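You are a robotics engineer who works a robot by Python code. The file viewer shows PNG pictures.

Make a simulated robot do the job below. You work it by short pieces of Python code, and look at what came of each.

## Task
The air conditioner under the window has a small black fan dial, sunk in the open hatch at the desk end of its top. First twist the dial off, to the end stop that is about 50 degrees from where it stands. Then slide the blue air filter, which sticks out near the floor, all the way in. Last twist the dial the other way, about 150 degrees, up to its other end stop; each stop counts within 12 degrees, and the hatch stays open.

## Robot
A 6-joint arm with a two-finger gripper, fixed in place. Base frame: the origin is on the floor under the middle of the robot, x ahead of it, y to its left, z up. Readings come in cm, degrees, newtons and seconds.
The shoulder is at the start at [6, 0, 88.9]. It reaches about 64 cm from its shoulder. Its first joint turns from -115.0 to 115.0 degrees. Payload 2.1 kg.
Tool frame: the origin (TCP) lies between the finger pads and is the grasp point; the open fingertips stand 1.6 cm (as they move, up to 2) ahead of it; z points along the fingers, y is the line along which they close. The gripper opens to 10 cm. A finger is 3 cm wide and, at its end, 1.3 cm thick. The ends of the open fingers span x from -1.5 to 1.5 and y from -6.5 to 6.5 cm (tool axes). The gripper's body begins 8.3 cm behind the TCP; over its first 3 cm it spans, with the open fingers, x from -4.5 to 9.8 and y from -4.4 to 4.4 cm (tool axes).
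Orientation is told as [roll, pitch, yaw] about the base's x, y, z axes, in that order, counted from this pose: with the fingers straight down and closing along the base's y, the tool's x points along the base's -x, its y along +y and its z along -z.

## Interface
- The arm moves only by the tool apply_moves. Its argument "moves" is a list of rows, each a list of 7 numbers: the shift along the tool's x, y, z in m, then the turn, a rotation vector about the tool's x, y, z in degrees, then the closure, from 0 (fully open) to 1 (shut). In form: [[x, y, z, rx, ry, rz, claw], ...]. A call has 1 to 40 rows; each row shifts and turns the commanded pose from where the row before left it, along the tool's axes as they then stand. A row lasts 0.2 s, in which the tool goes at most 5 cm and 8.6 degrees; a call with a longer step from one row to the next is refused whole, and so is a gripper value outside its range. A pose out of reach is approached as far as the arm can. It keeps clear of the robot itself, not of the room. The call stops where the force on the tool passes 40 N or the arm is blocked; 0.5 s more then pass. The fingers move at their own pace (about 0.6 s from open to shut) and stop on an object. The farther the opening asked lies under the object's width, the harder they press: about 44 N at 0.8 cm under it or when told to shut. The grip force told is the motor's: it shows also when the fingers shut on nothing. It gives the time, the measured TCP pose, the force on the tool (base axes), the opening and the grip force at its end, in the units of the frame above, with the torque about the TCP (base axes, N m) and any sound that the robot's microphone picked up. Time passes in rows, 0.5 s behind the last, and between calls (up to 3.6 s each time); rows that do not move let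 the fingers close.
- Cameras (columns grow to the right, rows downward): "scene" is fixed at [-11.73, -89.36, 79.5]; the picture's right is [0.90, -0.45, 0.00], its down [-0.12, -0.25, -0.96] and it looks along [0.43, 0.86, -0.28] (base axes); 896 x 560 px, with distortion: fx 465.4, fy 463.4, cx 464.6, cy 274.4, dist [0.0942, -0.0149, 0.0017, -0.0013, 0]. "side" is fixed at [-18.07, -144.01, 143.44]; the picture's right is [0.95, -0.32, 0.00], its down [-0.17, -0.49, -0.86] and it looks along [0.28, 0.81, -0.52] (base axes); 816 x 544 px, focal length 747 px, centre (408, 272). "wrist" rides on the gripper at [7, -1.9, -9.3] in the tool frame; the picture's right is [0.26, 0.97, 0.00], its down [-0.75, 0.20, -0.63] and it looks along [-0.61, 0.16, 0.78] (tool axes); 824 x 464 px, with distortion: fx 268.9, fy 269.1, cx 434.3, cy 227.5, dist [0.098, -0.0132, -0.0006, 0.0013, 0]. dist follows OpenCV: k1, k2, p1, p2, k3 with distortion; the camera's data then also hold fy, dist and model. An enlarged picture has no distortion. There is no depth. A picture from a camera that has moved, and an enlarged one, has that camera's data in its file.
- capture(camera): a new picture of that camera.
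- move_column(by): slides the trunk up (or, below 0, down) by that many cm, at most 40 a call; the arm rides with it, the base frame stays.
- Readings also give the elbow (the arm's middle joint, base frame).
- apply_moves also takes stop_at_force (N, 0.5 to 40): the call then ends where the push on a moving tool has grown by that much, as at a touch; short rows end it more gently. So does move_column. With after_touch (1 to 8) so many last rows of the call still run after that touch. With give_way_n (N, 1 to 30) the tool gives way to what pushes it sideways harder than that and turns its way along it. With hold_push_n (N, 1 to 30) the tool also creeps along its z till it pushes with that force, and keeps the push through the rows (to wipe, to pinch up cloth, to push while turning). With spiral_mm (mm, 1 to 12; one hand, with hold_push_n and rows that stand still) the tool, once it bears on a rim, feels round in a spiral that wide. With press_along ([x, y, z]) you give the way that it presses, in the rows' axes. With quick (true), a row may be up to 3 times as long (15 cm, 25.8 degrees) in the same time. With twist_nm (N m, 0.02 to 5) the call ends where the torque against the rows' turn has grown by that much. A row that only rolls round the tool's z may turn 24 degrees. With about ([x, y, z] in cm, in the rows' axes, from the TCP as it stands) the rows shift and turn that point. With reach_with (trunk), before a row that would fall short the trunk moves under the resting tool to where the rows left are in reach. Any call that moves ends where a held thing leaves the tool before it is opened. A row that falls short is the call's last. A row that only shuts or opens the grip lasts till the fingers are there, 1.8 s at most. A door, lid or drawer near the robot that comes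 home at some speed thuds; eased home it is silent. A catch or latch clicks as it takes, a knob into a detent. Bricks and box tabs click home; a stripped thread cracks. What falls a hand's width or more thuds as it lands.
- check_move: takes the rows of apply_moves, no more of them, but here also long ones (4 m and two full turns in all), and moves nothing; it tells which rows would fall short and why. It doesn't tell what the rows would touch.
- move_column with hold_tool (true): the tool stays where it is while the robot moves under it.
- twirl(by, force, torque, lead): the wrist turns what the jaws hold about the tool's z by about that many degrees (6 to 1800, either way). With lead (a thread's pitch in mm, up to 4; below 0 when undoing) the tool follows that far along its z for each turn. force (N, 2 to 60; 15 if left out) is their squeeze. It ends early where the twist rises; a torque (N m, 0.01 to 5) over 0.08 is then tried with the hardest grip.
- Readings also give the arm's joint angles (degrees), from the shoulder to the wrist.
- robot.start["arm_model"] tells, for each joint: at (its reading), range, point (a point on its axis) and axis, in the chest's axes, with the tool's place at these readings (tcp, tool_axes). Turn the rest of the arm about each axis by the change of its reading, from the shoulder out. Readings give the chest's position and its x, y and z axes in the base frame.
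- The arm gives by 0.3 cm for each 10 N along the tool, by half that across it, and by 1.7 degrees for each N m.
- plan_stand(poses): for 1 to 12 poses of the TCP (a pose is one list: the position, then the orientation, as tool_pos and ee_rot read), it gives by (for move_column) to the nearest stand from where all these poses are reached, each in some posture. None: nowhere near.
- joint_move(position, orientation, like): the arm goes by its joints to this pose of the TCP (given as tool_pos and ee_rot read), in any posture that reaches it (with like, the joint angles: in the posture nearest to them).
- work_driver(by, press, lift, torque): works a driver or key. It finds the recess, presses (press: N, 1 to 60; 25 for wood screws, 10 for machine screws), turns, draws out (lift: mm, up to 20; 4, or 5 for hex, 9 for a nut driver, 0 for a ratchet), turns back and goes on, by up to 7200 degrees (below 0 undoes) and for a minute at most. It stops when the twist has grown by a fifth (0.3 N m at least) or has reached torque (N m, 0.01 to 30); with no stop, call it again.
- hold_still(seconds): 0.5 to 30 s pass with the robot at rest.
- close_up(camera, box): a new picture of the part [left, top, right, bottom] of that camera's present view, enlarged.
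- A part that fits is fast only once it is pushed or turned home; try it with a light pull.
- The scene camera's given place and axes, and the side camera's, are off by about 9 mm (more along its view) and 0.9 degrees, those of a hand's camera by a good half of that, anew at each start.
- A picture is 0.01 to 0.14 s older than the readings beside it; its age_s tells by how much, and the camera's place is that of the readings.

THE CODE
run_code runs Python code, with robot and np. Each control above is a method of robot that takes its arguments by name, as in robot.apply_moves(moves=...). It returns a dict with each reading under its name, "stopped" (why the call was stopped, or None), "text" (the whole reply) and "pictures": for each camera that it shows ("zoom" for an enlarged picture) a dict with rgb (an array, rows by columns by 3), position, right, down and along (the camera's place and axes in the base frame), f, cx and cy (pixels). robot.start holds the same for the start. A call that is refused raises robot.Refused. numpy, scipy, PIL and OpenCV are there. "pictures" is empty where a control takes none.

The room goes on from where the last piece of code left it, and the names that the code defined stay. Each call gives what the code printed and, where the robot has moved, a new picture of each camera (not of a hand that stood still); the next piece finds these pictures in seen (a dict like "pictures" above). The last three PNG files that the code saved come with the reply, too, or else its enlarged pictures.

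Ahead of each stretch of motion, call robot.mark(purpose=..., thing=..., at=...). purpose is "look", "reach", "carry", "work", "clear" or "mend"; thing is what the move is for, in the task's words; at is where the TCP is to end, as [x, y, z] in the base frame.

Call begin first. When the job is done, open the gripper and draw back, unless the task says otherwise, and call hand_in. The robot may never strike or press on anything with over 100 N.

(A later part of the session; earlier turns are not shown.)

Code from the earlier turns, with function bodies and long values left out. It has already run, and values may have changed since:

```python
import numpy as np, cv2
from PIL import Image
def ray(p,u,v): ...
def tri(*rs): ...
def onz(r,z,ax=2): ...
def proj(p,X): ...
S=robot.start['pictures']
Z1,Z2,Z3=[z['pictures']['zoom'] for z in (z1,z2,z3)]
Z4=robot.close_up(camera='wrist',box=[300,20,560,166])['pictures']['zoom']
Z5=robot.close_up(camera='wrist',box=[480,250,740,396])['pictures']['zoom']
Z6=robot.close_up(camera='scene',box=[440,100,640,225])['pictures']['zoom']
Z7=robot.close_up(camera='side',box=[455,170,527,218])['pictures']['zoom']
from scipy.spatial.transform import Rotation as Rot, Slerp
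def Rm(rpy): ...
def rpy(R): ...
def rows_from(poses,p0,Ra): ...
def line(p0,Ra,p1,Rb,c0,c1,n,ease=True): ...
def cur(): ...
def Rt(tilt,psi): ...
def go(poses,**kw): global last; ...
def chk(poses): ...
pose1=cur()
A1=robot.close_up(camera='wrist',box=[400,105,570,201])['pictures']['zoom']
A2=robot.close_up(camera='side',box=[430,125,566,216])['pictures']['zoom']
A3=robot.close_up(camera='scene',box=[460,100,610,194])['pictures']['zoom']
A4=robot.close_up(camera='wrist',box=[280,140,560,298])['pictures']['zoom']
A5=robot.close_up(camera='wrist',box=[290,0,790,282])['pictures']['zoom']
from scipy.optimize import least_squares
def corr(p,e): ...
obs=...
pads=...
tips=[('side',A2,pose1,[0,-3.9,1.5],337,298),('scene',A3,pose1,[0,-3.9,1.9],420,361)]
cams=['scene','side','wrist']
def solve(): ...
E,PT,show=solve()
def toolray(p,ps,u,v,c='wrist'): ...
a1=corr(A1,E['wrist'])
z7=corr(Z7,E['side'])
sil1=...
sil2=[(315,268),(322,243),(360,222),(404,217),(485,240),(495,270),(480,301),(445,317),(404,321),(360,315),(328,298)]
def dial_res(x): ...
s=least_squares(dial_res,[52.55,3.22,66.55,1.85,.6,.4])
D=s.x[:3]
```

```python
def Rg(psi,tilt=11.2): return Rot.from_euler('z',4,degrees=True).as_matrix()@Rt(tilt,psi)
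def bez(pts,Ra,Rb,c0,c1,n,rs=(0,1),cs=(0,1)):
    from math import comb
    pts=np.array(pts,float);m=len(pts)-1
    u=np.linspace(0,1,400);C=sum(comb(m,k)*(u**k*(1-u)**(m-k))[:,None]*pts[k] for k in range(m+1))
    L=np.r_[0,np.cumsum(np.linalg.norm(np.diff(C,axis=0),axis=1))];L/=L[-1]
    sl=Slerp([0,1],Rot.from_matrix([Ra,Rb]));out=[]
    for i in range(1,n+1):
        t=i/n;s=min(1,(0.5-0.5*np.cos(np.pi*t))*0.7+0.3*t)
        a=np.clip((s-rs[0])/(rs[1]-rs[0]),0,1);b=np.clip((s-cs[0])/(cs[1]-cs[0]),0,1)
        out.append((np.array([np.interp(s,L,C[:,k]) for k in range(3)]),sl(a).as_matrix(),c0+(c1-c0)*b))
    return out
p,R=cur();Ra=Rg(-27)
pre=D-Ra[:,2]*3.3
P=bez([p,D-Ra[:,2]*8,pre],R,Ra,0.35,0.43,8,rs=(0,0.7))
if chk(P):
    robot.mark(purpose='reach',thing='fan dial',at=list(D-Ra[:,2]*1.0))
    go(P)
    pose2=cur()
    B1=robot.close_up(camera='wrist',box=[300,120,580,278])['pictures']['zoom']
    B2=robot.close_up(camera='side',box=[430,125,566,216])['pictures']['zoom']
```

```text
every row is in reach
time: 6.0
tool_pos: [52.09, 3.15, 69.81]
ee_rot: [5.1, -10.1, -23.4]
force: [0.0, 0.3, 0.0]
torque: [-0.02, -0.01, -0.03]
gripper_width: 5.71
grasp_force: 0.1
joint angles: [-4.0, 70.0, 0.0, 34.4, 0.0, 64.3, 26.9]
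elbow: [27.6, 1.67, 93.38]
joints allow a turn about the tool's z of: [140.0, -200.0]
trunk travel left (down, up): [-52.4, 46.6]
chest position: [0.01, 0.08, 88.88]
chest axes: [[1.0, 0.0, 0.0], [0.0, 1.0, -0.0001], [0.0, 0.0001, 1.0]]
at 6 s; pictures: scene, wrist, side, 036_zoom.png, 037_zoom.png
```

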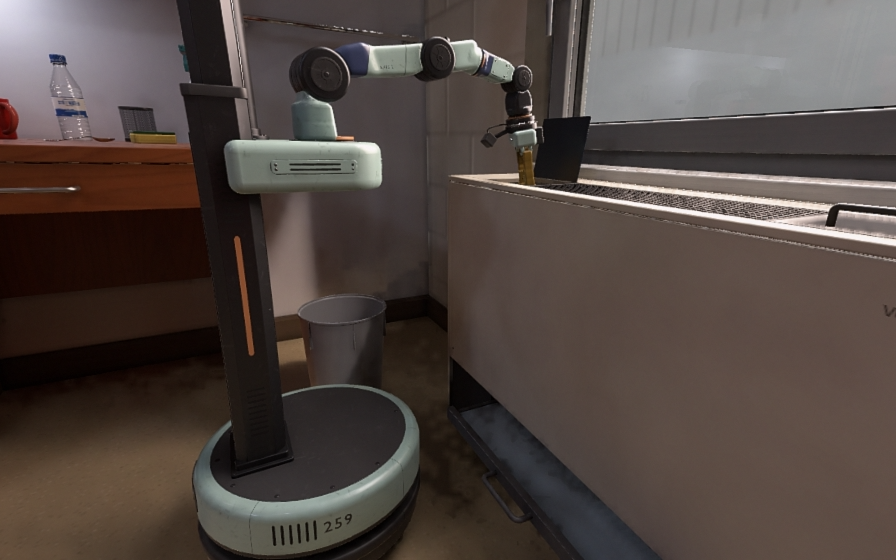

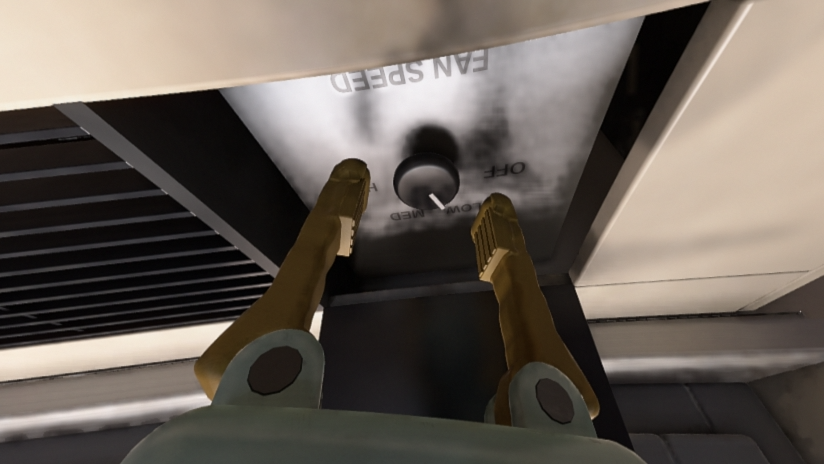

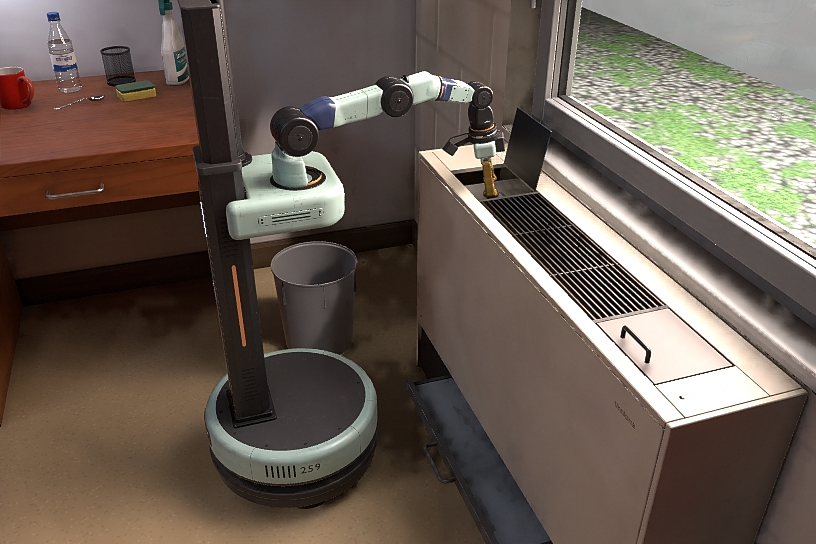

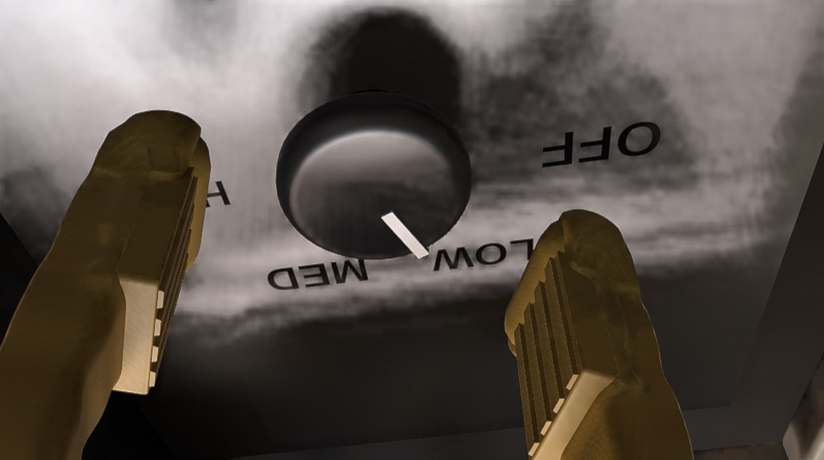

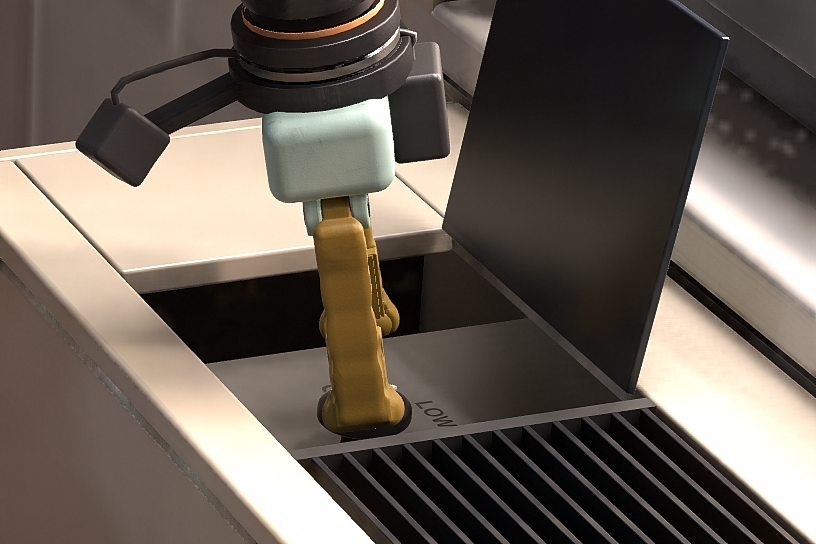

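```python
obs['pin'].append(('wrist',B1,387,215));obs['pout'].append(('wrist',B1,424,257));obs['OFF'].append(('wrist',B1,639,139));obs['LOW'].append(('wrist',B1,490,253))
obs['D']=[('wrist',B1,283,279),('wrist',A1,245,384)]
E,PT,show=solve()
a1=corr(A1,E['wrist']); z7=corr(Z7,E['side']); b1=corr(B1,E['wrist'])
sil3=[(276,180),(285,143),(320,107),(372,92),(420,101),(455,130),(471,177),(460,215),(435,241),(372,259),(330,250),(292,221)]
def dial_res(x):
    cx,cy,zc,r,h,f=x
    out=[]
    for p,sl in((a1,sil1),(z7,sil2),(b1,sil3)):
        for uv in sl:
            o,d=ray(p,*uv); t0=(np.array([cx,cy,zc])-o)@d
            X=o+np.outer(t0+np.linspace(-3,3,1201),d)
            q=np.c_[np.hypot(X[:,0]-cx,X[:,1]-cy)-(r-f),abs(X[:,2]-zc)-(h-f)]
            out.append((np.linalg.norm(np.maximum(q,0),axis=1)+np.minimum(q.max(1),0)-f).min())
    return np.array(out)
s=least_squares(dial_res,[52.55,3.22,66.55,1.85,.6,.4]);print(s.x.round(2),s.fun.round(2))
D=s.x[:3]; print('dial in tool',pose2[1].T@(D-pose2[0]))
```

```text
cost 14.751422463999887 137
scene [ 0.22  0.05  0.1  -0.2   0.57 -0.09]
side [-0.12  0.13 -0.67 -0.16 -0.07  0.05]
wrist [ 0.6  -0.09 -1.02 -0.31  0.11  0.15]
pad [ 1.03  3.14 -2.1 ]
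ff [45.49 12.02 69.94] [0.1  0.14 0.16]
seam [60.51 24.7  69.98] [0.21 0.3  0.21]
pff [45.52 24.68 69.95] [0.21 0.38 0.22]
gb [60.38 -6.17 69.84] [0.13 0.1  0.17]
pin [52.96  3.47 67.11] [0.11 0.06 0.17]
pout [54.27  4.06 67.09] [0.11 0.07 0.17]
OFF [53.76  8.88 64.89] [0.12 0.09 0.18]
LOW [56.81  5.57 64.85] [0.12 0.07 0.17]
hfr [ 30.38 -21.66  15.11] [0.23 0.25 0.41]
hnr [ 30.35 -33.72  15.08] [0.24 0.23 0.41]
hfc [ 27.23 -22.34  15.59] [0.23 0.25 0.41]
hnc [ 27.25 -33.35  15.32] [0.23 0.23 0.41]
ffc [30.34  0.94 17.18] [0.23 0.33 0.43]
lid [62.4  -5.1  84.03] [0.22 0.3  0.18]
h2a [ 47.35 -61.07  72.  ] [0.25 0.19 0.23]
D [57.19  0.26 64.42] [0.34 0.09 0.38]
[52.6   3.32 66.52  1.89  0.39  0.23] [ 0.02  0.    0.01 -0.   -0.03 -0.02 -0.02 -0.01  0.01  0.06  0.05  0.05
  0.05  0.02 -0.01 -0.01  0.01  0.03  0.07  0.02 -0.05 -0.03 -0.01  0.01
 -0.01  0.   -0.    0.03  0.06  0.06  0.   -0.02 -0.07 -0.06 -0.05 -0.08
 -0.08]
dial in tool [0.17800736 0.06047937 3.33336859]
at 6 s; pictures: none, as the robot has not moved
```

```python
D=np.array([52.6,3.31,66.54])
p,R=cur(); g=D-Ra[:,2]*1.0
robot.mark(purpose='reach',thing='fan dial',at=list(g))
r=go(line(p,R,g,Ra,0.43,0.43,5),stop_at_force=5)
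if r['stopped'] is None:
    last=robot.apply_moves(moves=[[0,0,0,0,0,0,0.66]]*3);print(last['text'])
    B3=robot.close_up(camera='wrist',box=[300,120,580,278])['pictures']['zoom']
```

```text
time: 7.6
tool_pos: [52.48, 3.39, 67.64]
ee_rot: [5.1, -10.1, -23.4]
force: [0.0, 1.0, 0.3]
torque: [-0.02, -0.02, -0.02]
gripper_width: 5.71
grasp_force: 0.2
joint angles: [-4.2, 76.0, 0.0, 28.5, -0.1, 64.2, 27.1]
elbow: [27.93, 1.57, 91.14]
joints allow a turn about the tool's z of: [140.0, -200.0]
trunk travel left (down, up): [-52.4, 46.6]
chest position: [0.01, 0.08, 88.88]
chest axes: [[1.0, 0.0, 0.0], [0.0, 1.0, -0.0001], [0.0, 0.0001, 1.0]]
time: 8.8
tool_pos: [52.43, 3.46, 67.16]
ee_rot: [4.8, -9.9, -23.2]
force: [2.9, -0.7, -2.1]
mean force: [0.56, -0.48, -0.47]
torque: [-0.14, 0.07, -0.04]
gripper_width: 3.47
grasp_force: 4.0
joint angles: [-4.3, 76.5, 0.0, 28.1, -0.4, 64.3, 27.4]
elbow: [28.14, 1.56, 91.23]
joints allow a turn about the tool's z of: [140.0, -200.0]
trunk travel left (down, up): [-52.4, 46.6]
chest position: [0.18, 0.03, 89.0]
chest axes: [[1.0, -0.0001, -0.0018], [0.0001, 1.0, -0.0001], [0.0018, 0.0001, 1.0]]
at 9 s; pictures: scene, wrist, side, 041_zoom.png
```

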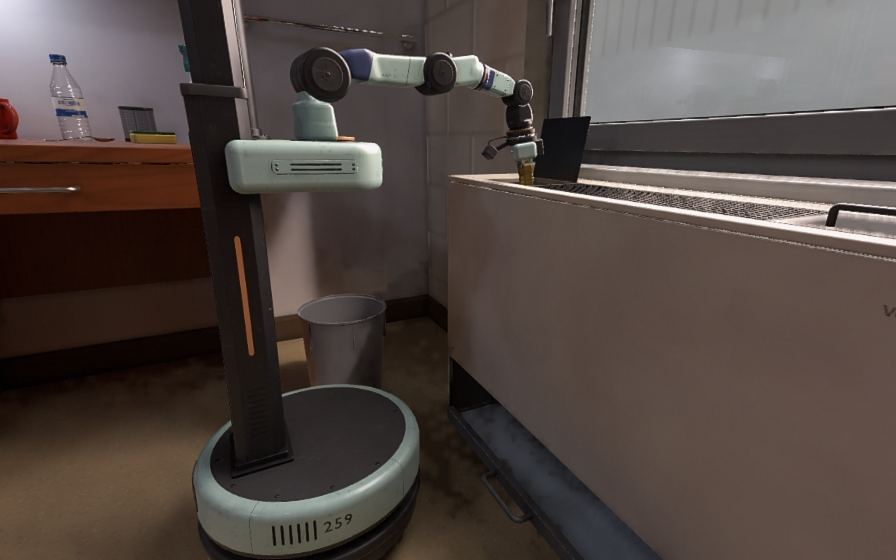

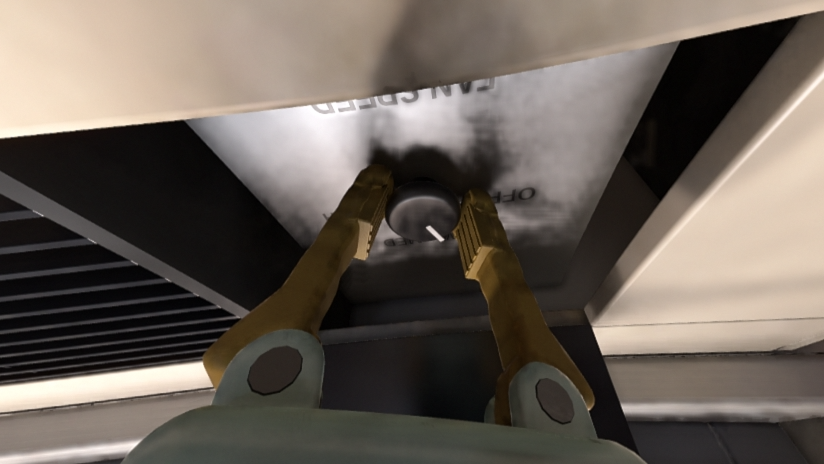

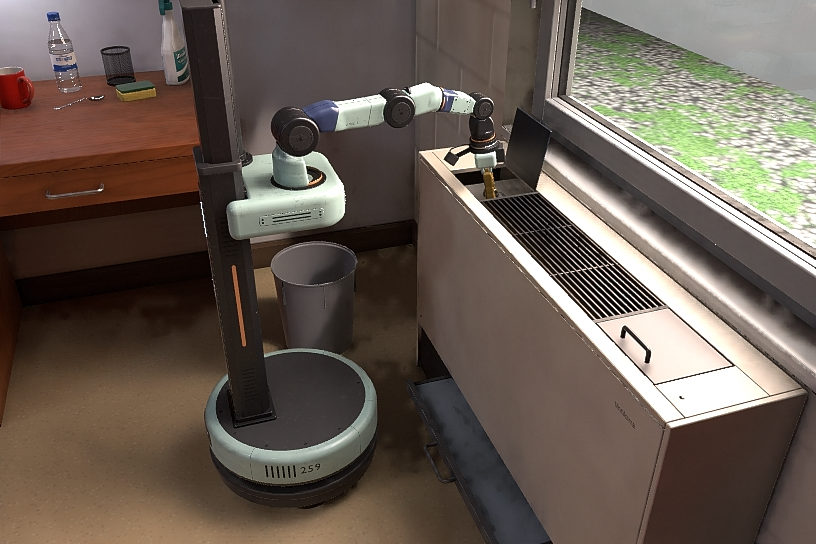

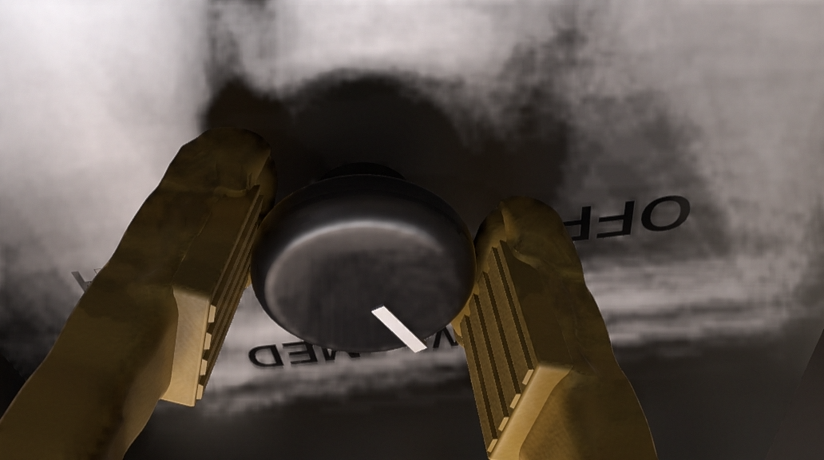

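```python
r=robot.capture(camera='wrist');print(r['text']);print({k:v for k,v in r.items() if k not in('pictures','text')})
print(r['pictures']['wrist']['position'],seen['wrist']['position'],B3['position'],B3['age_s'])
b3=corr(B3,E['wrist'])
for n,uv in dict(pin=(378,309),pout=(420,350),OFF=(665,213)).items(): print(n,proj(b3,PT[n]).round(0),uv)
```

```text
taken
{'stopped': None, 'taken': ''}
[43.51  4.2  75.11] [43.51  4.2  75.11] [43.51  4.2  75.11] 0.036
pin [377. 311.] (378, 309)
pout [419. 352.] (420, 350)
OFF [662. 215.] (665, 213)
at 9 s; pictures: none, as the robot has not moved
```

```python
robot.mark(purpose='work',thing='fan dial',at=list(g))
last=robot.apply_moves(moves=[[0,0,0,0,0,0,0.70]]*2);print(last['text'])
```

```text
time: 9.8
tool_pos: [52.5, 3.4, 67.12]
ee_rot: [4.5, -9.7, -23.3]
force: [3.4, 0.2, -2.4]
mean force: [2.47, -0.07, -1.78]
torque: [-0.37, 0.19, 0.0]
gripper_width: 3.43
grasp_force: 22.3
joint angles: [-4.4, 77.4, 0.0, 26.4, -0.6, 65.3, 27.5]
elbow: [27.72, 1.62, 90.69]
joints allow a turn about the tool's z of: [140.0, -200.0]
trunk travel left (down, up): [-52.4, 46.6]
chest position: [0.22, 0.05, 89.0]
chest axes: [[1.0, 0.0001, -0.0023], [-0.0001, 1.0, -0.0004], [0.0023, 0.0004, 1.0]]
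at 10 s; pictures: scene, wrist, side
```

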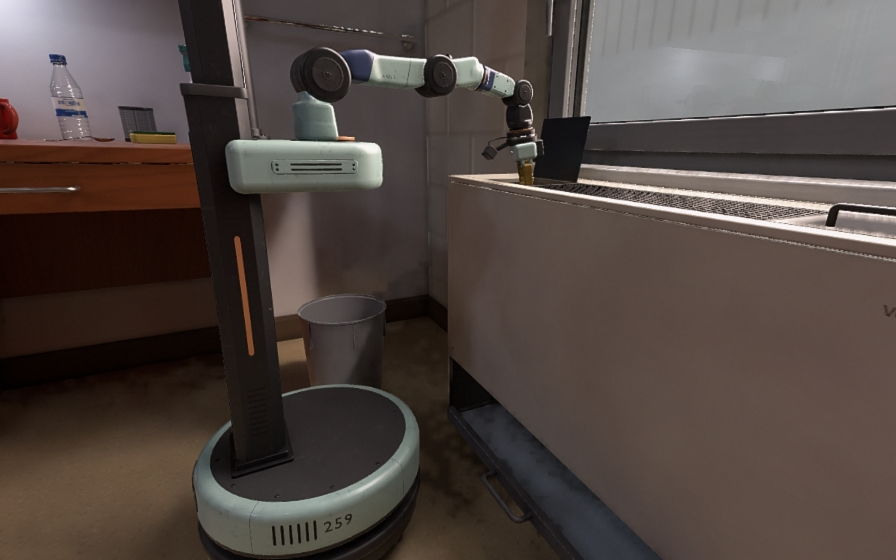

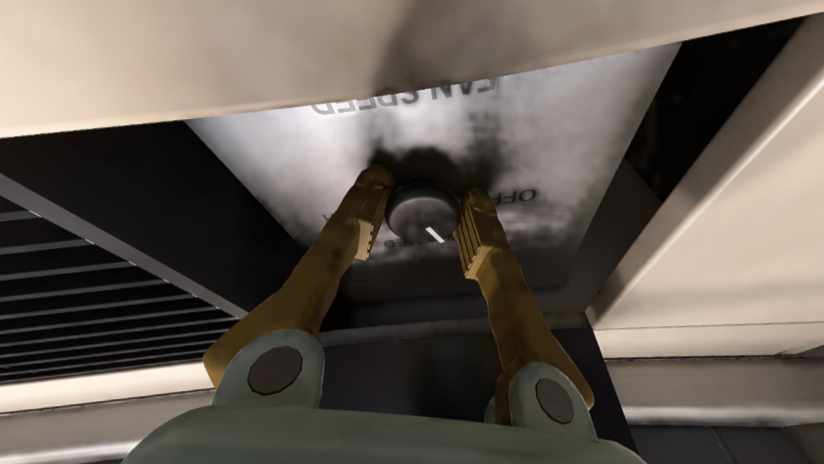

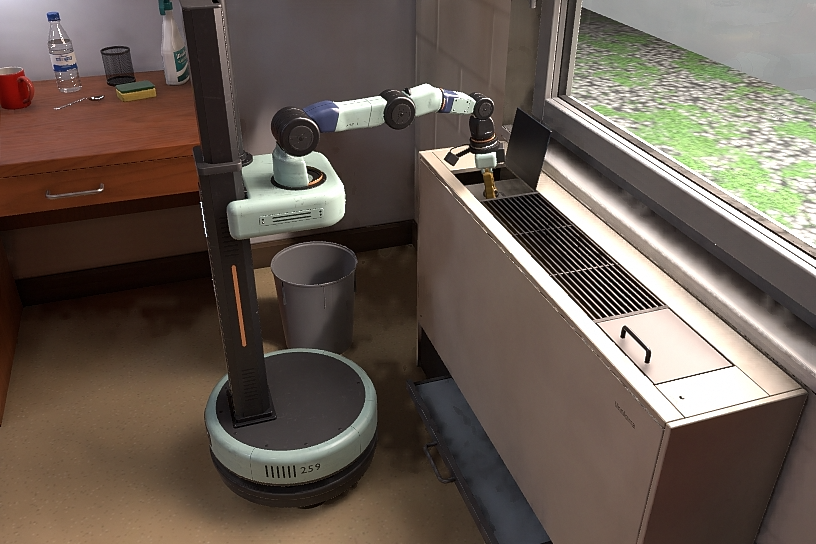

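```python
steps=[2,4,5,5,5,5,5,5,4,4,3,2,2,1.5,1.5]
last=robot.apply_moves(moves=[[0,0,0,0,0,-a,0.70] for a in steps],twist_nm=0.35);print(sum(steps),last['text'])
B4=robot.close_up(camera='wrist',box=[300,120,580,278])['pictures']['zoom']
def pointer(pic,cam='wrist',z=67.1,thr=0.8):
    q=corr(pic,E[cam]); im=pic['rgb'].astype(float).min(2)
    ring=np.array([proj(q,[D[0]+2.0*np.cos(a),D[1]+2.0*np.sin(a),z]) for a in np.linspace(0,6.283,40)])
    m=np.zeros(im.shape,np.uint8);cv2.fillPoly(m,[ring.round().astype(np.int32)],1)
    b=((im>thr*np.percentile(im[m>0],99.5))&(m>0)).astype(np.uint8)
    n,lab,st,_=cv2.connectedComponentsWithStats(b);k=1+np.argmax(st[1:,4])
    vs,us=np.nonzero(lab==k);X=[]
    for u,v in zip(us,vs):
        o,d=ray(q,u,v);X.append((o+d*(z-o[2])/d[2])[:2])
    X=np.array(X);c=X.mean(0);w,V=np.linalg.eigh(np.cov(X.T));a=V[:,1]*np.sign(V[:,1]@(c-D[:2]))
    return dict(axis=round(np.degrees(np.arctan2(a[1],a[0])),1),radial=round(np.degrees(np.arctan2(*(c-D[:2])[::-1])),1),size=np.sqrt(12*w).round(2))
for pic in (B1,B3,B4): print(pointer(pic))
```

```text
54.0 time: 13.3
tool_pos: [52.44, 3.27, 67.0]
ee_rot: [-3.7, -10.3, 29.0]
force: [4.3, -0.3, -0.6]
torque: [-0.09, -0.01, 0.03]
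gripper_width: 3.36
grasp_force: 18.7
joint angles: [-3.5, 77.5, 0.0, 26.7, 1.1, 64.8, -25.4]
elbow: [28.0, 1.61, 90.63]
joints allow a turn about the tool's z of: [190.0, -140.0]
trunk travel left (down, up): [-52.4, 46.6]
chest position: [0.18, 0.01, 89.02]
chest axes: [[1.0, 0.0002, -0.0018], [-0.0002, 1.0, 0.0001], [0.0018, -0.0001, 1.0]]
stopped in row 15: the torque grew by the amount asked; the commanded pose is now the measured one
{'axis': np.float64(24.7), 'radial': np.float64(27.6), 'size': array([0.25, 1.39])}
{'axis': np.float64(24.9), 'radial': np.float64(26.8), 'size': array([0.25, 1.4 ])}
{'axis': np.float64(74.3), 'radial': np.float64(84.1), 'size': array([0.25, 1.39])}
at 13 s; pictures: scene, wrist, side, 047_zoom.png
```

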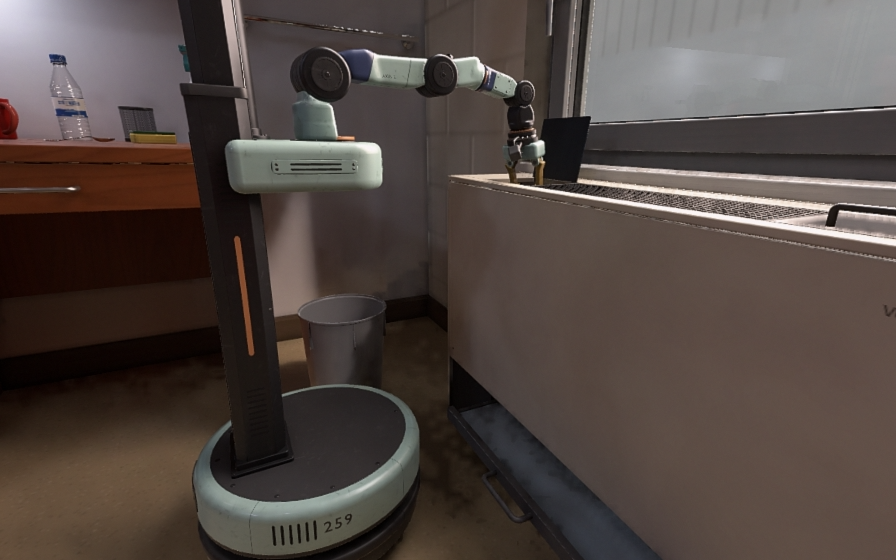

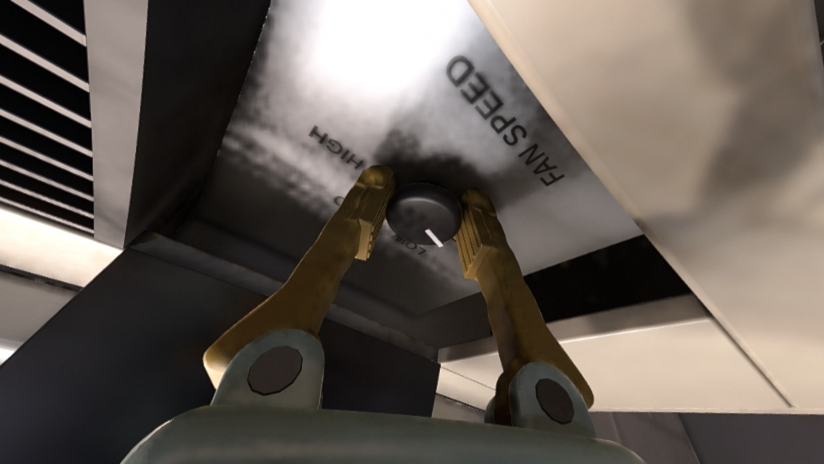

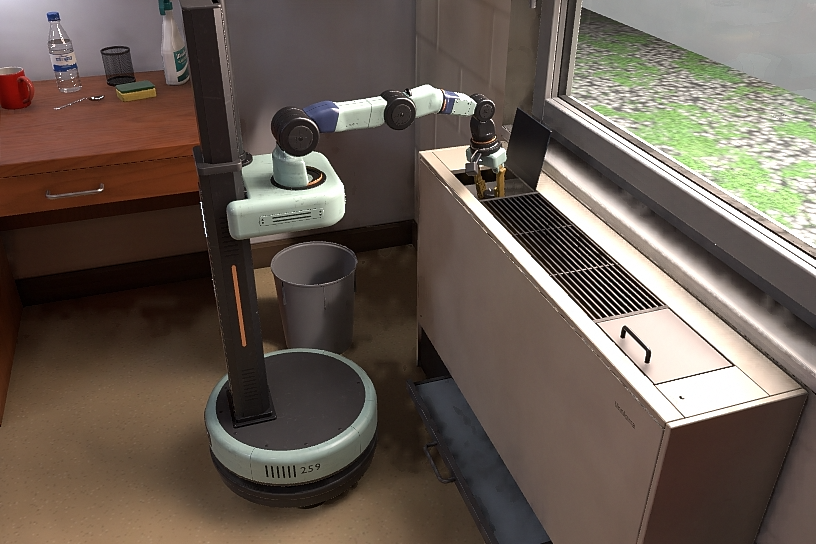

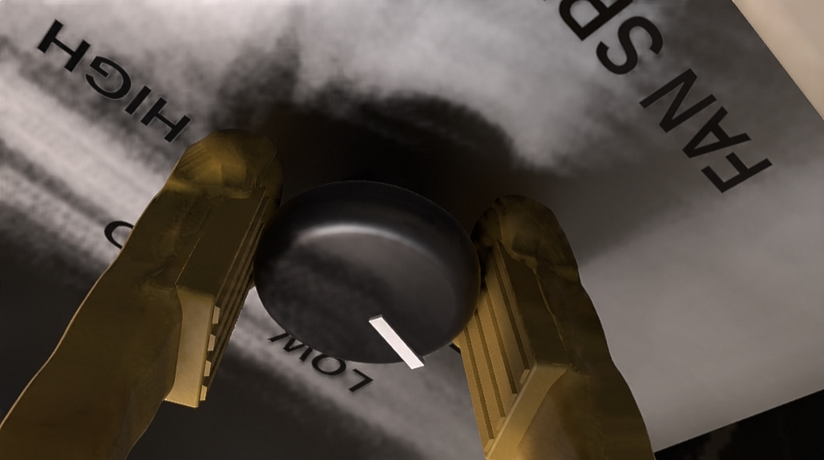

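```python
sc=corr(S['scene'],E['scene']);sd=corr(S['side'],E['side']);wr=corr(S['wrist'],E['wrist'])
z2c,z3c,z4c=corr(Z2,E['side']),corr(Z3,E['scene']),corr(Z4,E['wrist'])
print('AC top corner',tri(ray(corr(Z5,E['wrist']),727,176),ray(corr(Z6,E['scene']),37,337)))
print('panel lower far corner',tri(ray(sc,451,357),ray(sd,421,328),ray(wr,577,168)))
print('near top corner',onz(ray(sd,668,427),70))
for x in (41,41.5,42):
    print(x,onz(ray(z3c,190,0),x,0),onz(ray(z3c,785,562),x,0),onz(ray(z4c,0,228),x,0),onz(ray(z4c,823,447),x,0))
for uv in [(84,99),(83,119),(729,289),(722,304)]: print('bar',onz(ray(z4c,*uv),17.2))
print('base screws',tri(ray(z2c,52,91),ray(z4c,809,134)))
for z in (18,20,22,24):
    print(z,[onz(ray(sd,*uv),z) for uv in [(365,400),(290,456),(215,405),(290,356)]],[onz(ray(sc,*uv),z) for uv in [(405,430),(280,502),(210,465)]])
def bright(p,n,g=0.55): Image.fromarray((255*(p['rgb']/255.)**g).astype(np.uint8)).save(n)
C1=robot.close_up(camera='scene',box=[400,320,600,445])['pictures']['zoom'];bright(C1,'c1.png')
bright(S['wrist'],'c2.png')
```

```text
AC top corner (array([42.37, 25.87, 69.92]), [0.07, 0.07])
panel lower far corner (array([42.37, 23.98, 16.57]), [0.73, 0.98, 0.29])
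near top corner [ 41.65 -81.68  70.  ]
41 [41.   13.53 18.87] [ 41.   -52.32  18.6 ] [ 41.   -62.49  20.2 ] [41.   15.4  20.98]
41.5 [41.5  14.51 18.29] [ 41.5  -51.96  18.02] [ 41.5  -63.02  18.76] [41.5  16.26 19.55]
42 [42.   15.49 17.72] [ 42.   -51.61  17.44] [ 42.   -63.55  17.33] [42.   17.13 18.13]
bar [ 30.19 -56.64  17.2 ]
bar [ 31.66 -56.69  17.2 ]
bar [30.42  0.87 17.2 ]
bar [31.81  0.87 17.2 ]
base screws (array([17.16,  0.24, 20.24]), [0.09, 0.09])
18 [array([17.55, -4.29, 18.  ]), array([ -4.12, -17.36,  18.  ]), array([-18.52,   6.03,  18.  ]), array([ 3.12, 19.7 , 18.  ])] [array([17.56, -4.33, 18.  ]), array([ -8.39, -13.54,  18.  ]), array([-18.94,   2.97,  18.  ])]
20 [array([16.98, -6.52, 20.  ]), array([ -4.35, -19.39,  20.  ]), array([-18.52,   3.63,  20.  ]), array([ 2.77, 17.08, 20.  ])] [array([16.62, -7.1 , 20.  ]), array([ -8.5 , -16.01,  20.  ]), array([-18.7 ,  -0.04,  20.  ])]
22 [array([16.41, -8.76, 22.  ]), array([ -4.58, -21.41,  22.  ]), array([-18.52,   1.23,  22.  ]), array([ 2.43, 14.47, 22.  ])] [array([15.67, -9.87, 22.  ]), array([ -8.6 , -18.48,  22.  ]), array([-18.45,  -3.05,  22.  ])]
24 [array([ 15.84, -10.99,  24.  ]), array([ -4.81, -23.44,  24.  ]), array([-18.52,  -1.16,  24.  ]), array([ 2.09, 11.86, 24.  ])] [array([ 14.73, -12.64,  24.  ]), array([ -8.7 , -20.95,  24.  ]), array([-18.21,  -6.05,  24.  ])]
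at 13 s; pictures: c1.png, c2.png
```

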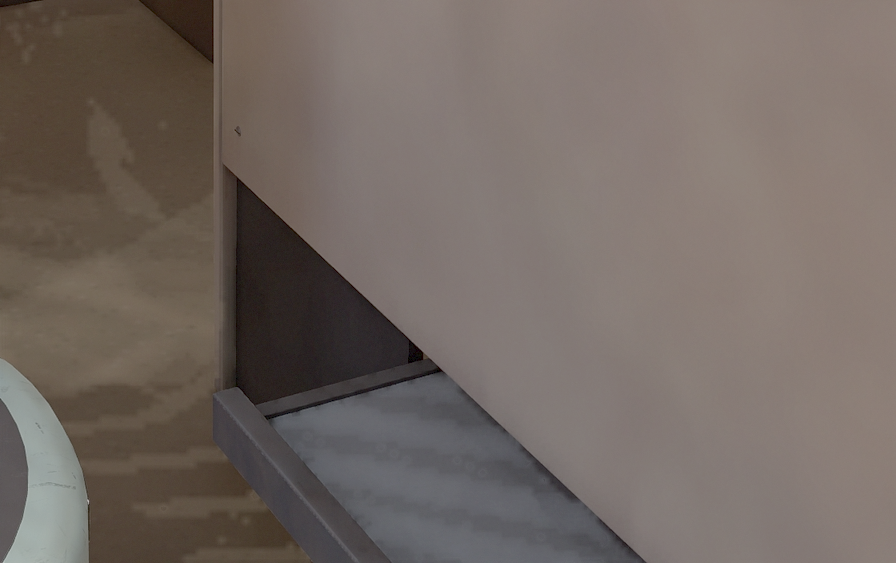

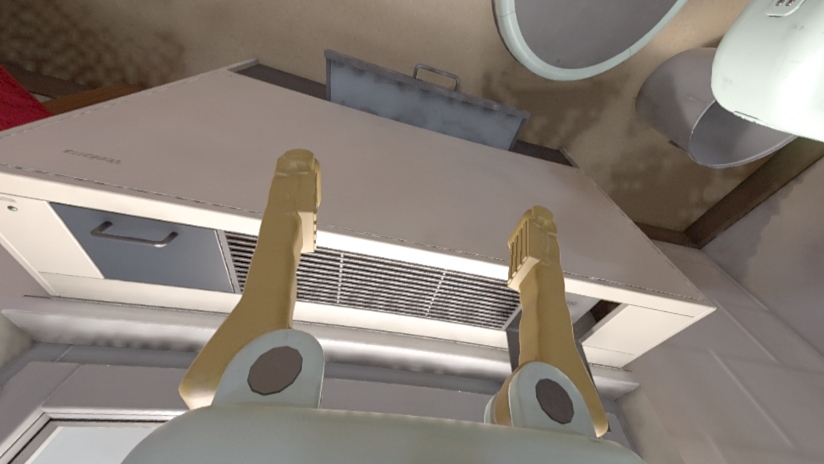

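```python
H=np.array([27.0,-28.0,15.25]); Rf=Rm([0,-55,0])
stage=H-Rf[:,2]*2.55-np.array([3.5,0,0])
print('stage',stage)
p,R=cur()
top=stage+[0,0,40]
P=bez([p,p-R[:,2]*15,[44,-4,86],[22,-27,82],top],R,Rf,0.45,1.0,26,rs=(0.12,1),cs=(0.3,0.7))
def clear(P,sh=88.9):
    for q,Q,c in P:
        pts=[q+Q@np.array(t) for t in [(1.5,4,2),(-1.5,4,2),(1.5,-4,2),(-1.5,-4,2),(9.8,0,-8.3),(-4.5,4.4,-8.3),(-4.5,-4.4,-8.3)]]
        dd=min(np.hypot(max(42.2-x[0],0),max(x[2]-70,0)) for x in pts)
        w=q-Q[:,2]*22
        print(q.round(1),'gap',round(dd,1),'wrist',w.round(1),round(np.linalg.norm(w-[6,0,sh]),1))
clear(P)
chk(P+[(top+[20,0,0],Rf,1.0)])
```

```text
stage [ 21.41116229 -28.          16.71261991]
[52.3  3.2 67.9] gap 0.0 wrist [48.1  2.6 89.5] 42.2
[52.   3.1 69.1] gap 0.0 wrist [47.9  2.5 90.7] 42.0
[51.6  3.  70.6] gap 0.0 wrist [47.5  2.3 92.2] 41.7
[51.1  2.7 72.4] gap 0.0 wrist [46.9  2.  94. ] 41.3
[50.3  2.1 74.3] gap 1.8 wrist [46.2  1.4 95.9] 40.8
[49.2  1.2 76.3] gap 3.7 wrist [44.4  0.4 97.7] 39.4
[47.7 -0.2 78.1] gap 5.5 wrist [42.2 -1.1 99.3] 37.7
[46.  -1.9 79.5] gap 6.9 wrist [ 39.5  -3.  100.5] 35.6
[43.9 -4.  80.5] gap 7.8 wrist [ 36.6  -5.2 101.2] 33.4
[41.7 -6.3 80.9] gap 8.6 wrist [ 33.5  -7.6 101.3] 31.1
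[39.4 -8.7 80.9] gap 9.1 wrist [ 30.2 -10.1 100.9] 28.9
[ 37.  -11.2  80.5] gap 9.5 wrist [ 27.  -12.6 100.1] 26.9
[ 34.7 -13.7  79.7] gap 10.0 wrist [ 23.7 -15.1  98.8] 25.3
[ 32.5 -16.1  78.6] gap 10.3 wrist [ 20.6 -17.5  97.1] 24.2
[ 30.3 -18.3  77.1] gap 10.9 wrist [ 17.6 -19.7  95. ] 23.6
[ 28.4 -20.4  75.3] gap 11.8 wrist [ 14.9 -21.7  92.6] 23.7
[ 26.7 -22.2  73.3] gap 12.9 wrist [ 12.4 -23.4  90. ] 24.3
[ 25.2 -23.8  71.1] gap 14.1 wrist [ 10.2 -24.9  87.2] 25.3
[ 24.  -25.1  68.8] gap 15.3 wrist [  8.4 -26.   84.3] 26.5
[ 23.1 -26.1  66.5] gap 16.3 wrist [  6.9 -26.8  81.4] 27.9
[ 22.4 -26.8  64.3] gap 17.1 wrist [  5.8 -27.4  78.7] 29.3
[ 22.  -27.3  62.2] gap 17.6 wrist [  4.9 -27.8  76.1] 30.6
[ 21.7 -27.7  60.4] gap 17.9 wrist [  4.3 -28.   73.9] 31.8
[ 21.5 -27.9  58.9] gap 18.1 wrist [  3.9 -28.   72. ] 32.8
[ 21.4 -28.   57.6] gap 18.2 wrist [  3.6 -28.   70.5] 33.6
[ 21.4 -28.   56.7] gap 18.3 wrist [  3.4 -28.   69.3] 34.3
every row is in reach
at 13 s; pictures: scene, wrist, side
```

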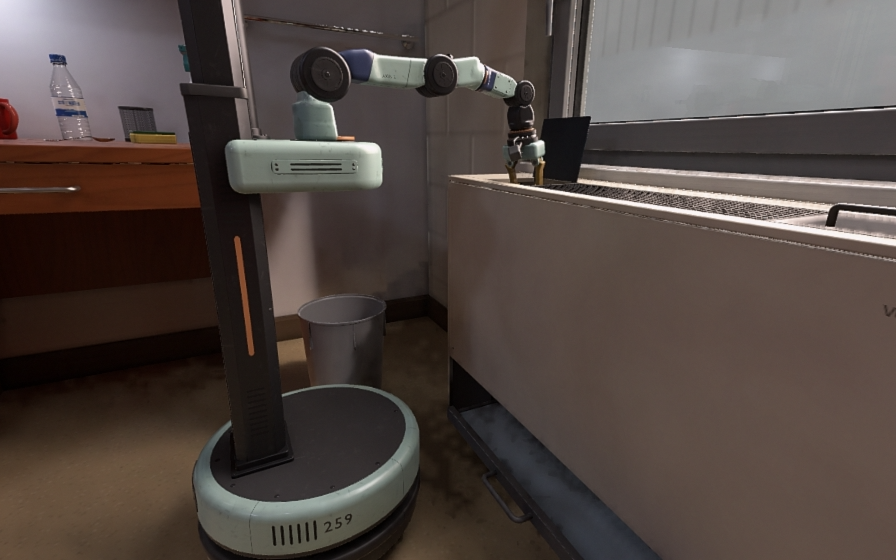

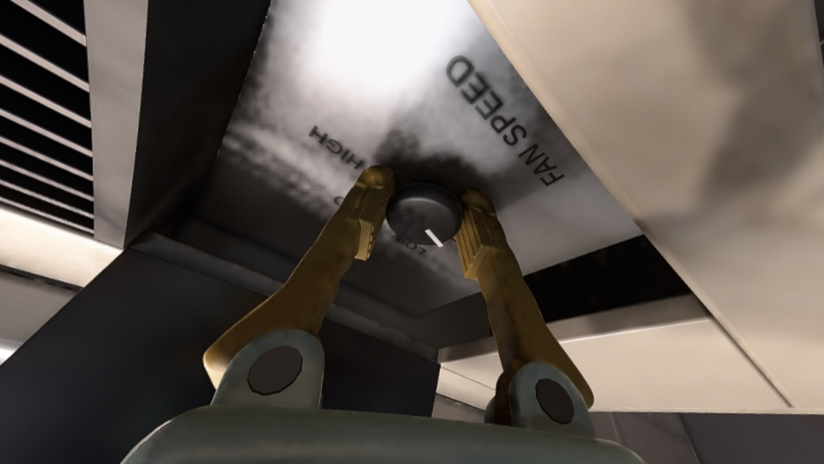

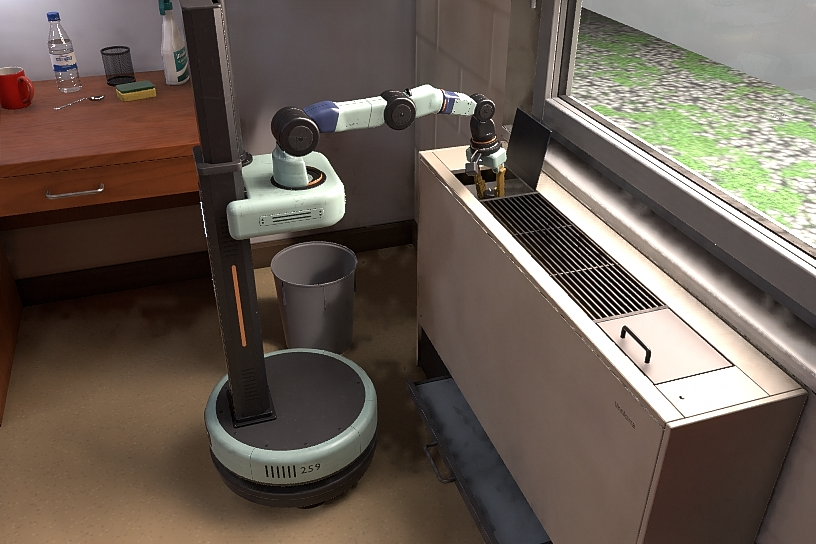

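```python
p,R=cur()
robot.mark(purpose='clear',thing='fan dial',at=list(p))
last=robot.apply_moves(moves=[[0,0,0,0,0,0,0.45]]*2);print(last['text'])
p,R=cur()
P=bez([p,p-R[:,2]*16,[47,-9,85],[24,-32,82],top],R,Rf,0.45,0.97,26,rs=(0.12,1),cs=(0.3,0.7))
clear(P[2::3])
if last['gripper_width']>5 and chk(P):
    robot.mark(purpose='reach',thing='blue air filter',at=list(stage))
    go(P)
    F0=robot.close_up(camera='side',box=[430,125,566,216])['pictures']['zoom'];print(pointer(F0,'side'),pointer(A2,'side'))
```

```text
time: 15.1
tool_pos: [52.5, 3.37, 67.05]
ee_rot: [-3.8, -10.3, 29.0]
force: [0.8, -0.1, 1.0]
mean force: [0.9, -0.55, -0.67]
torque: [0.02, -0.01, -0.03]
gripper_width: 5.48
grasp_force: 0.0
joint angles: [-3.6, 78.2, 0.0, 25.1, 1.1, 65.7, -25.4]
elbow: [28.07, 1.36, 90.68]
joints allow a turn about the tool's z of: [190.0, -140.0]
trunk travel left (down, up): [-52.4, 46.6]
chest position: [0.02, -0.05, 89.0]
chest axes: [[1.0, 0.0002, 0.0], [-0.0002, 1.0, -0.0002], [0.0, 0.0002, 1.0]]
[51.7  3.  70.7] gap 0.0 wrist [47.6  2.4 92.3] 41.8
[49.8  0.5 76.4] gap 3.8 wrist [44.9 -0.3 97.8] 39.9
[45.4 -5.8 80.4] gap 7.7 wrist [ 38.1  -7.  101.1] 35.1
[ 39.2 -13.9  80.5] gap 8.7 wrist [ 29.2 -15.3 100. ] 29.9
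[ 32.5 -21.2  77.3] gap 9.5 wrist [ 19.7 -22.6  95.2] 27.1
[ 26.6 -26.3  71.3] gap 12.7 wrist [ 11.6 -27.3  87.4] 27.9
[ 23.1 -28.3  64.4] gap 16.4 wrist [  6.4 -28.9  78.7] 30.6
[ 21.7 -28.3  58.9] gap 17.9 wrist [  4.  -28.4  72. ] 33.2
every row is in reach
time: 20.6
tool_pos: [20.89, -27.93, 56.85]
ee_rot: [0.6, -54.9, -0.9]
force: [-0.5, -0.2, 0.7]
torque: [0.0, -0.04, 0.01]
gripper_width: 0.32
grasp_force: 0.1
joint angles: [96.4, 82.3, 0.0, 89.2, 78.0, 56.4, -169.4]
elbow: [3.72, -21.78, 89.08]
joints allow a turn about the tool's z of: [340.0, 0.0]
trunk travel left (down, up): [-52.4, 46.6]
chest position: [0.02, -0.06, 88.99]
chest axes: [[1.0, 0.0, 0.0001], [0.0, 1.0, 0.0], [-0.0001, 0.0, 1.0]]
{'axis': np.float64(75.3), 'radial': np.float64(75.2), 'size': array([0.27, 1.42])} {'axis': np.float64(24.9), 'radial': np.float64(24.5), 'size': array([0.26, 1.42])}
at 21 s; pictures: scene, wrist, side, 055_zoom.png
```

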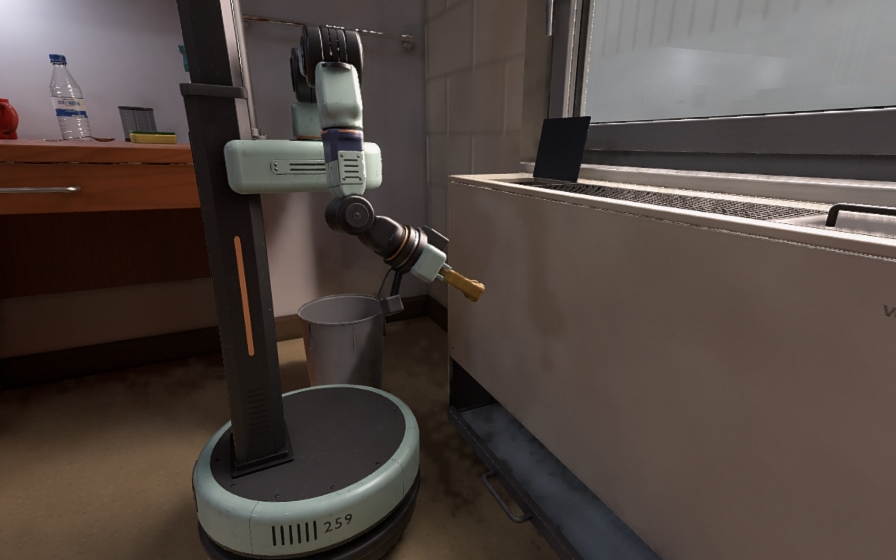

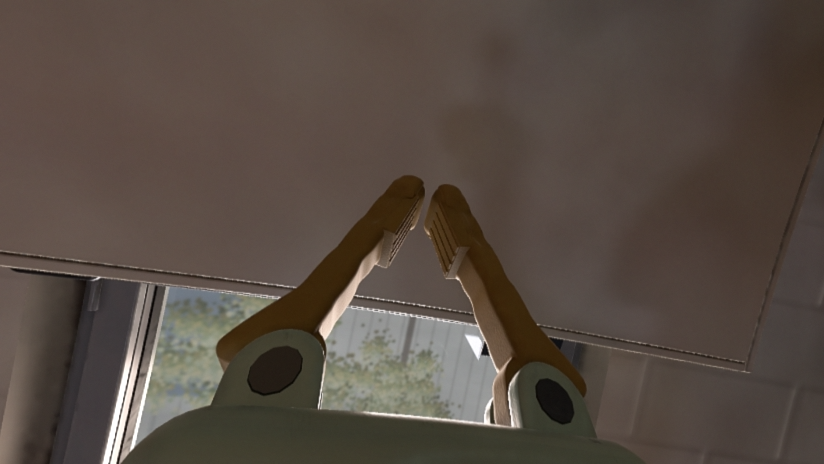

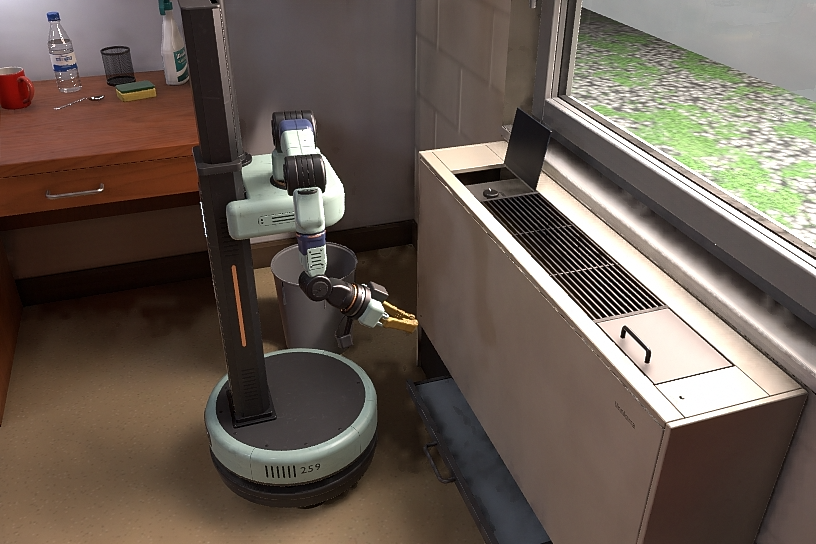

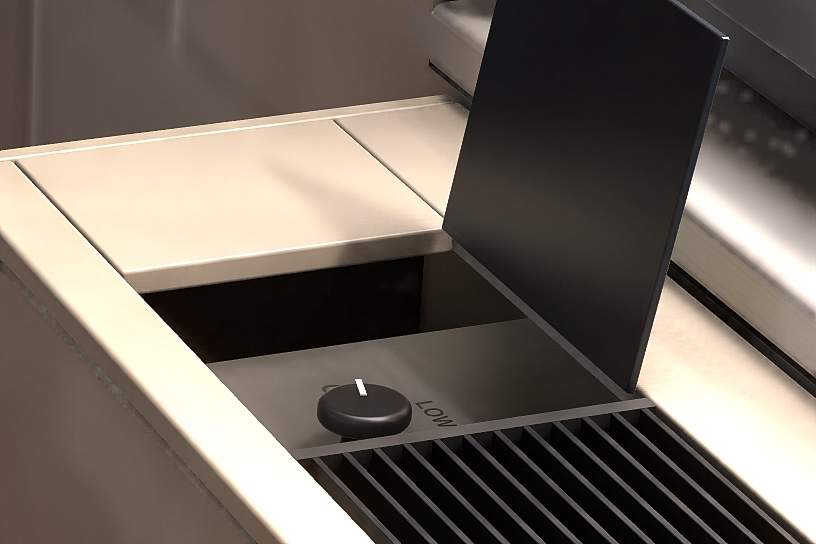

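```python
robot.mark(purpose='reach',thing='blue air filter',at=list(stage))
last=robot.move_column(by=-40);print(last['text'])
G1=robot.close_up(camera='wrist',box=[260,90,620,293])['pictures']['zoom'];bright(G1,'g1.png')
G2=robot.close_up(camera='scene',box=[400,430,600,555])['pictures']['zoom'];bright(G2,'g2.png')
G3=robot.close_up(camera='side',box=[370,400,506,491])['pictures']['zoom'];bright(G3,'g3.png')
pose3=cur()
```

```text
time: 26.1
tool_pos: [20.9, -27.78, 16.91]
ee_rot: [0.6, -54.8, -0.9]
force: [0.1, 0.0, 0.3]
torque: [0.03, -0.01, 0.01]
gripper_width: 0.32
grasp_force: 0.0
joint angles: [96.3, 82.5, 0.0, 89.1, 78.2, 56.2, -169.5]
elbow: [3.33, -21.97, 49.38]
trunk travel left (down, up): [-12.4, 86.6]
chest position: [-0.02, -0.03, 49.19]
chest axes: [[1.0, 0.0, 0.0], [0.0, 1.0, 0.0], [0.0, 0.0, 1.0]]
at 26 s; pictures: scene, wrist, side, g1.png, g2.png, g3.png
```

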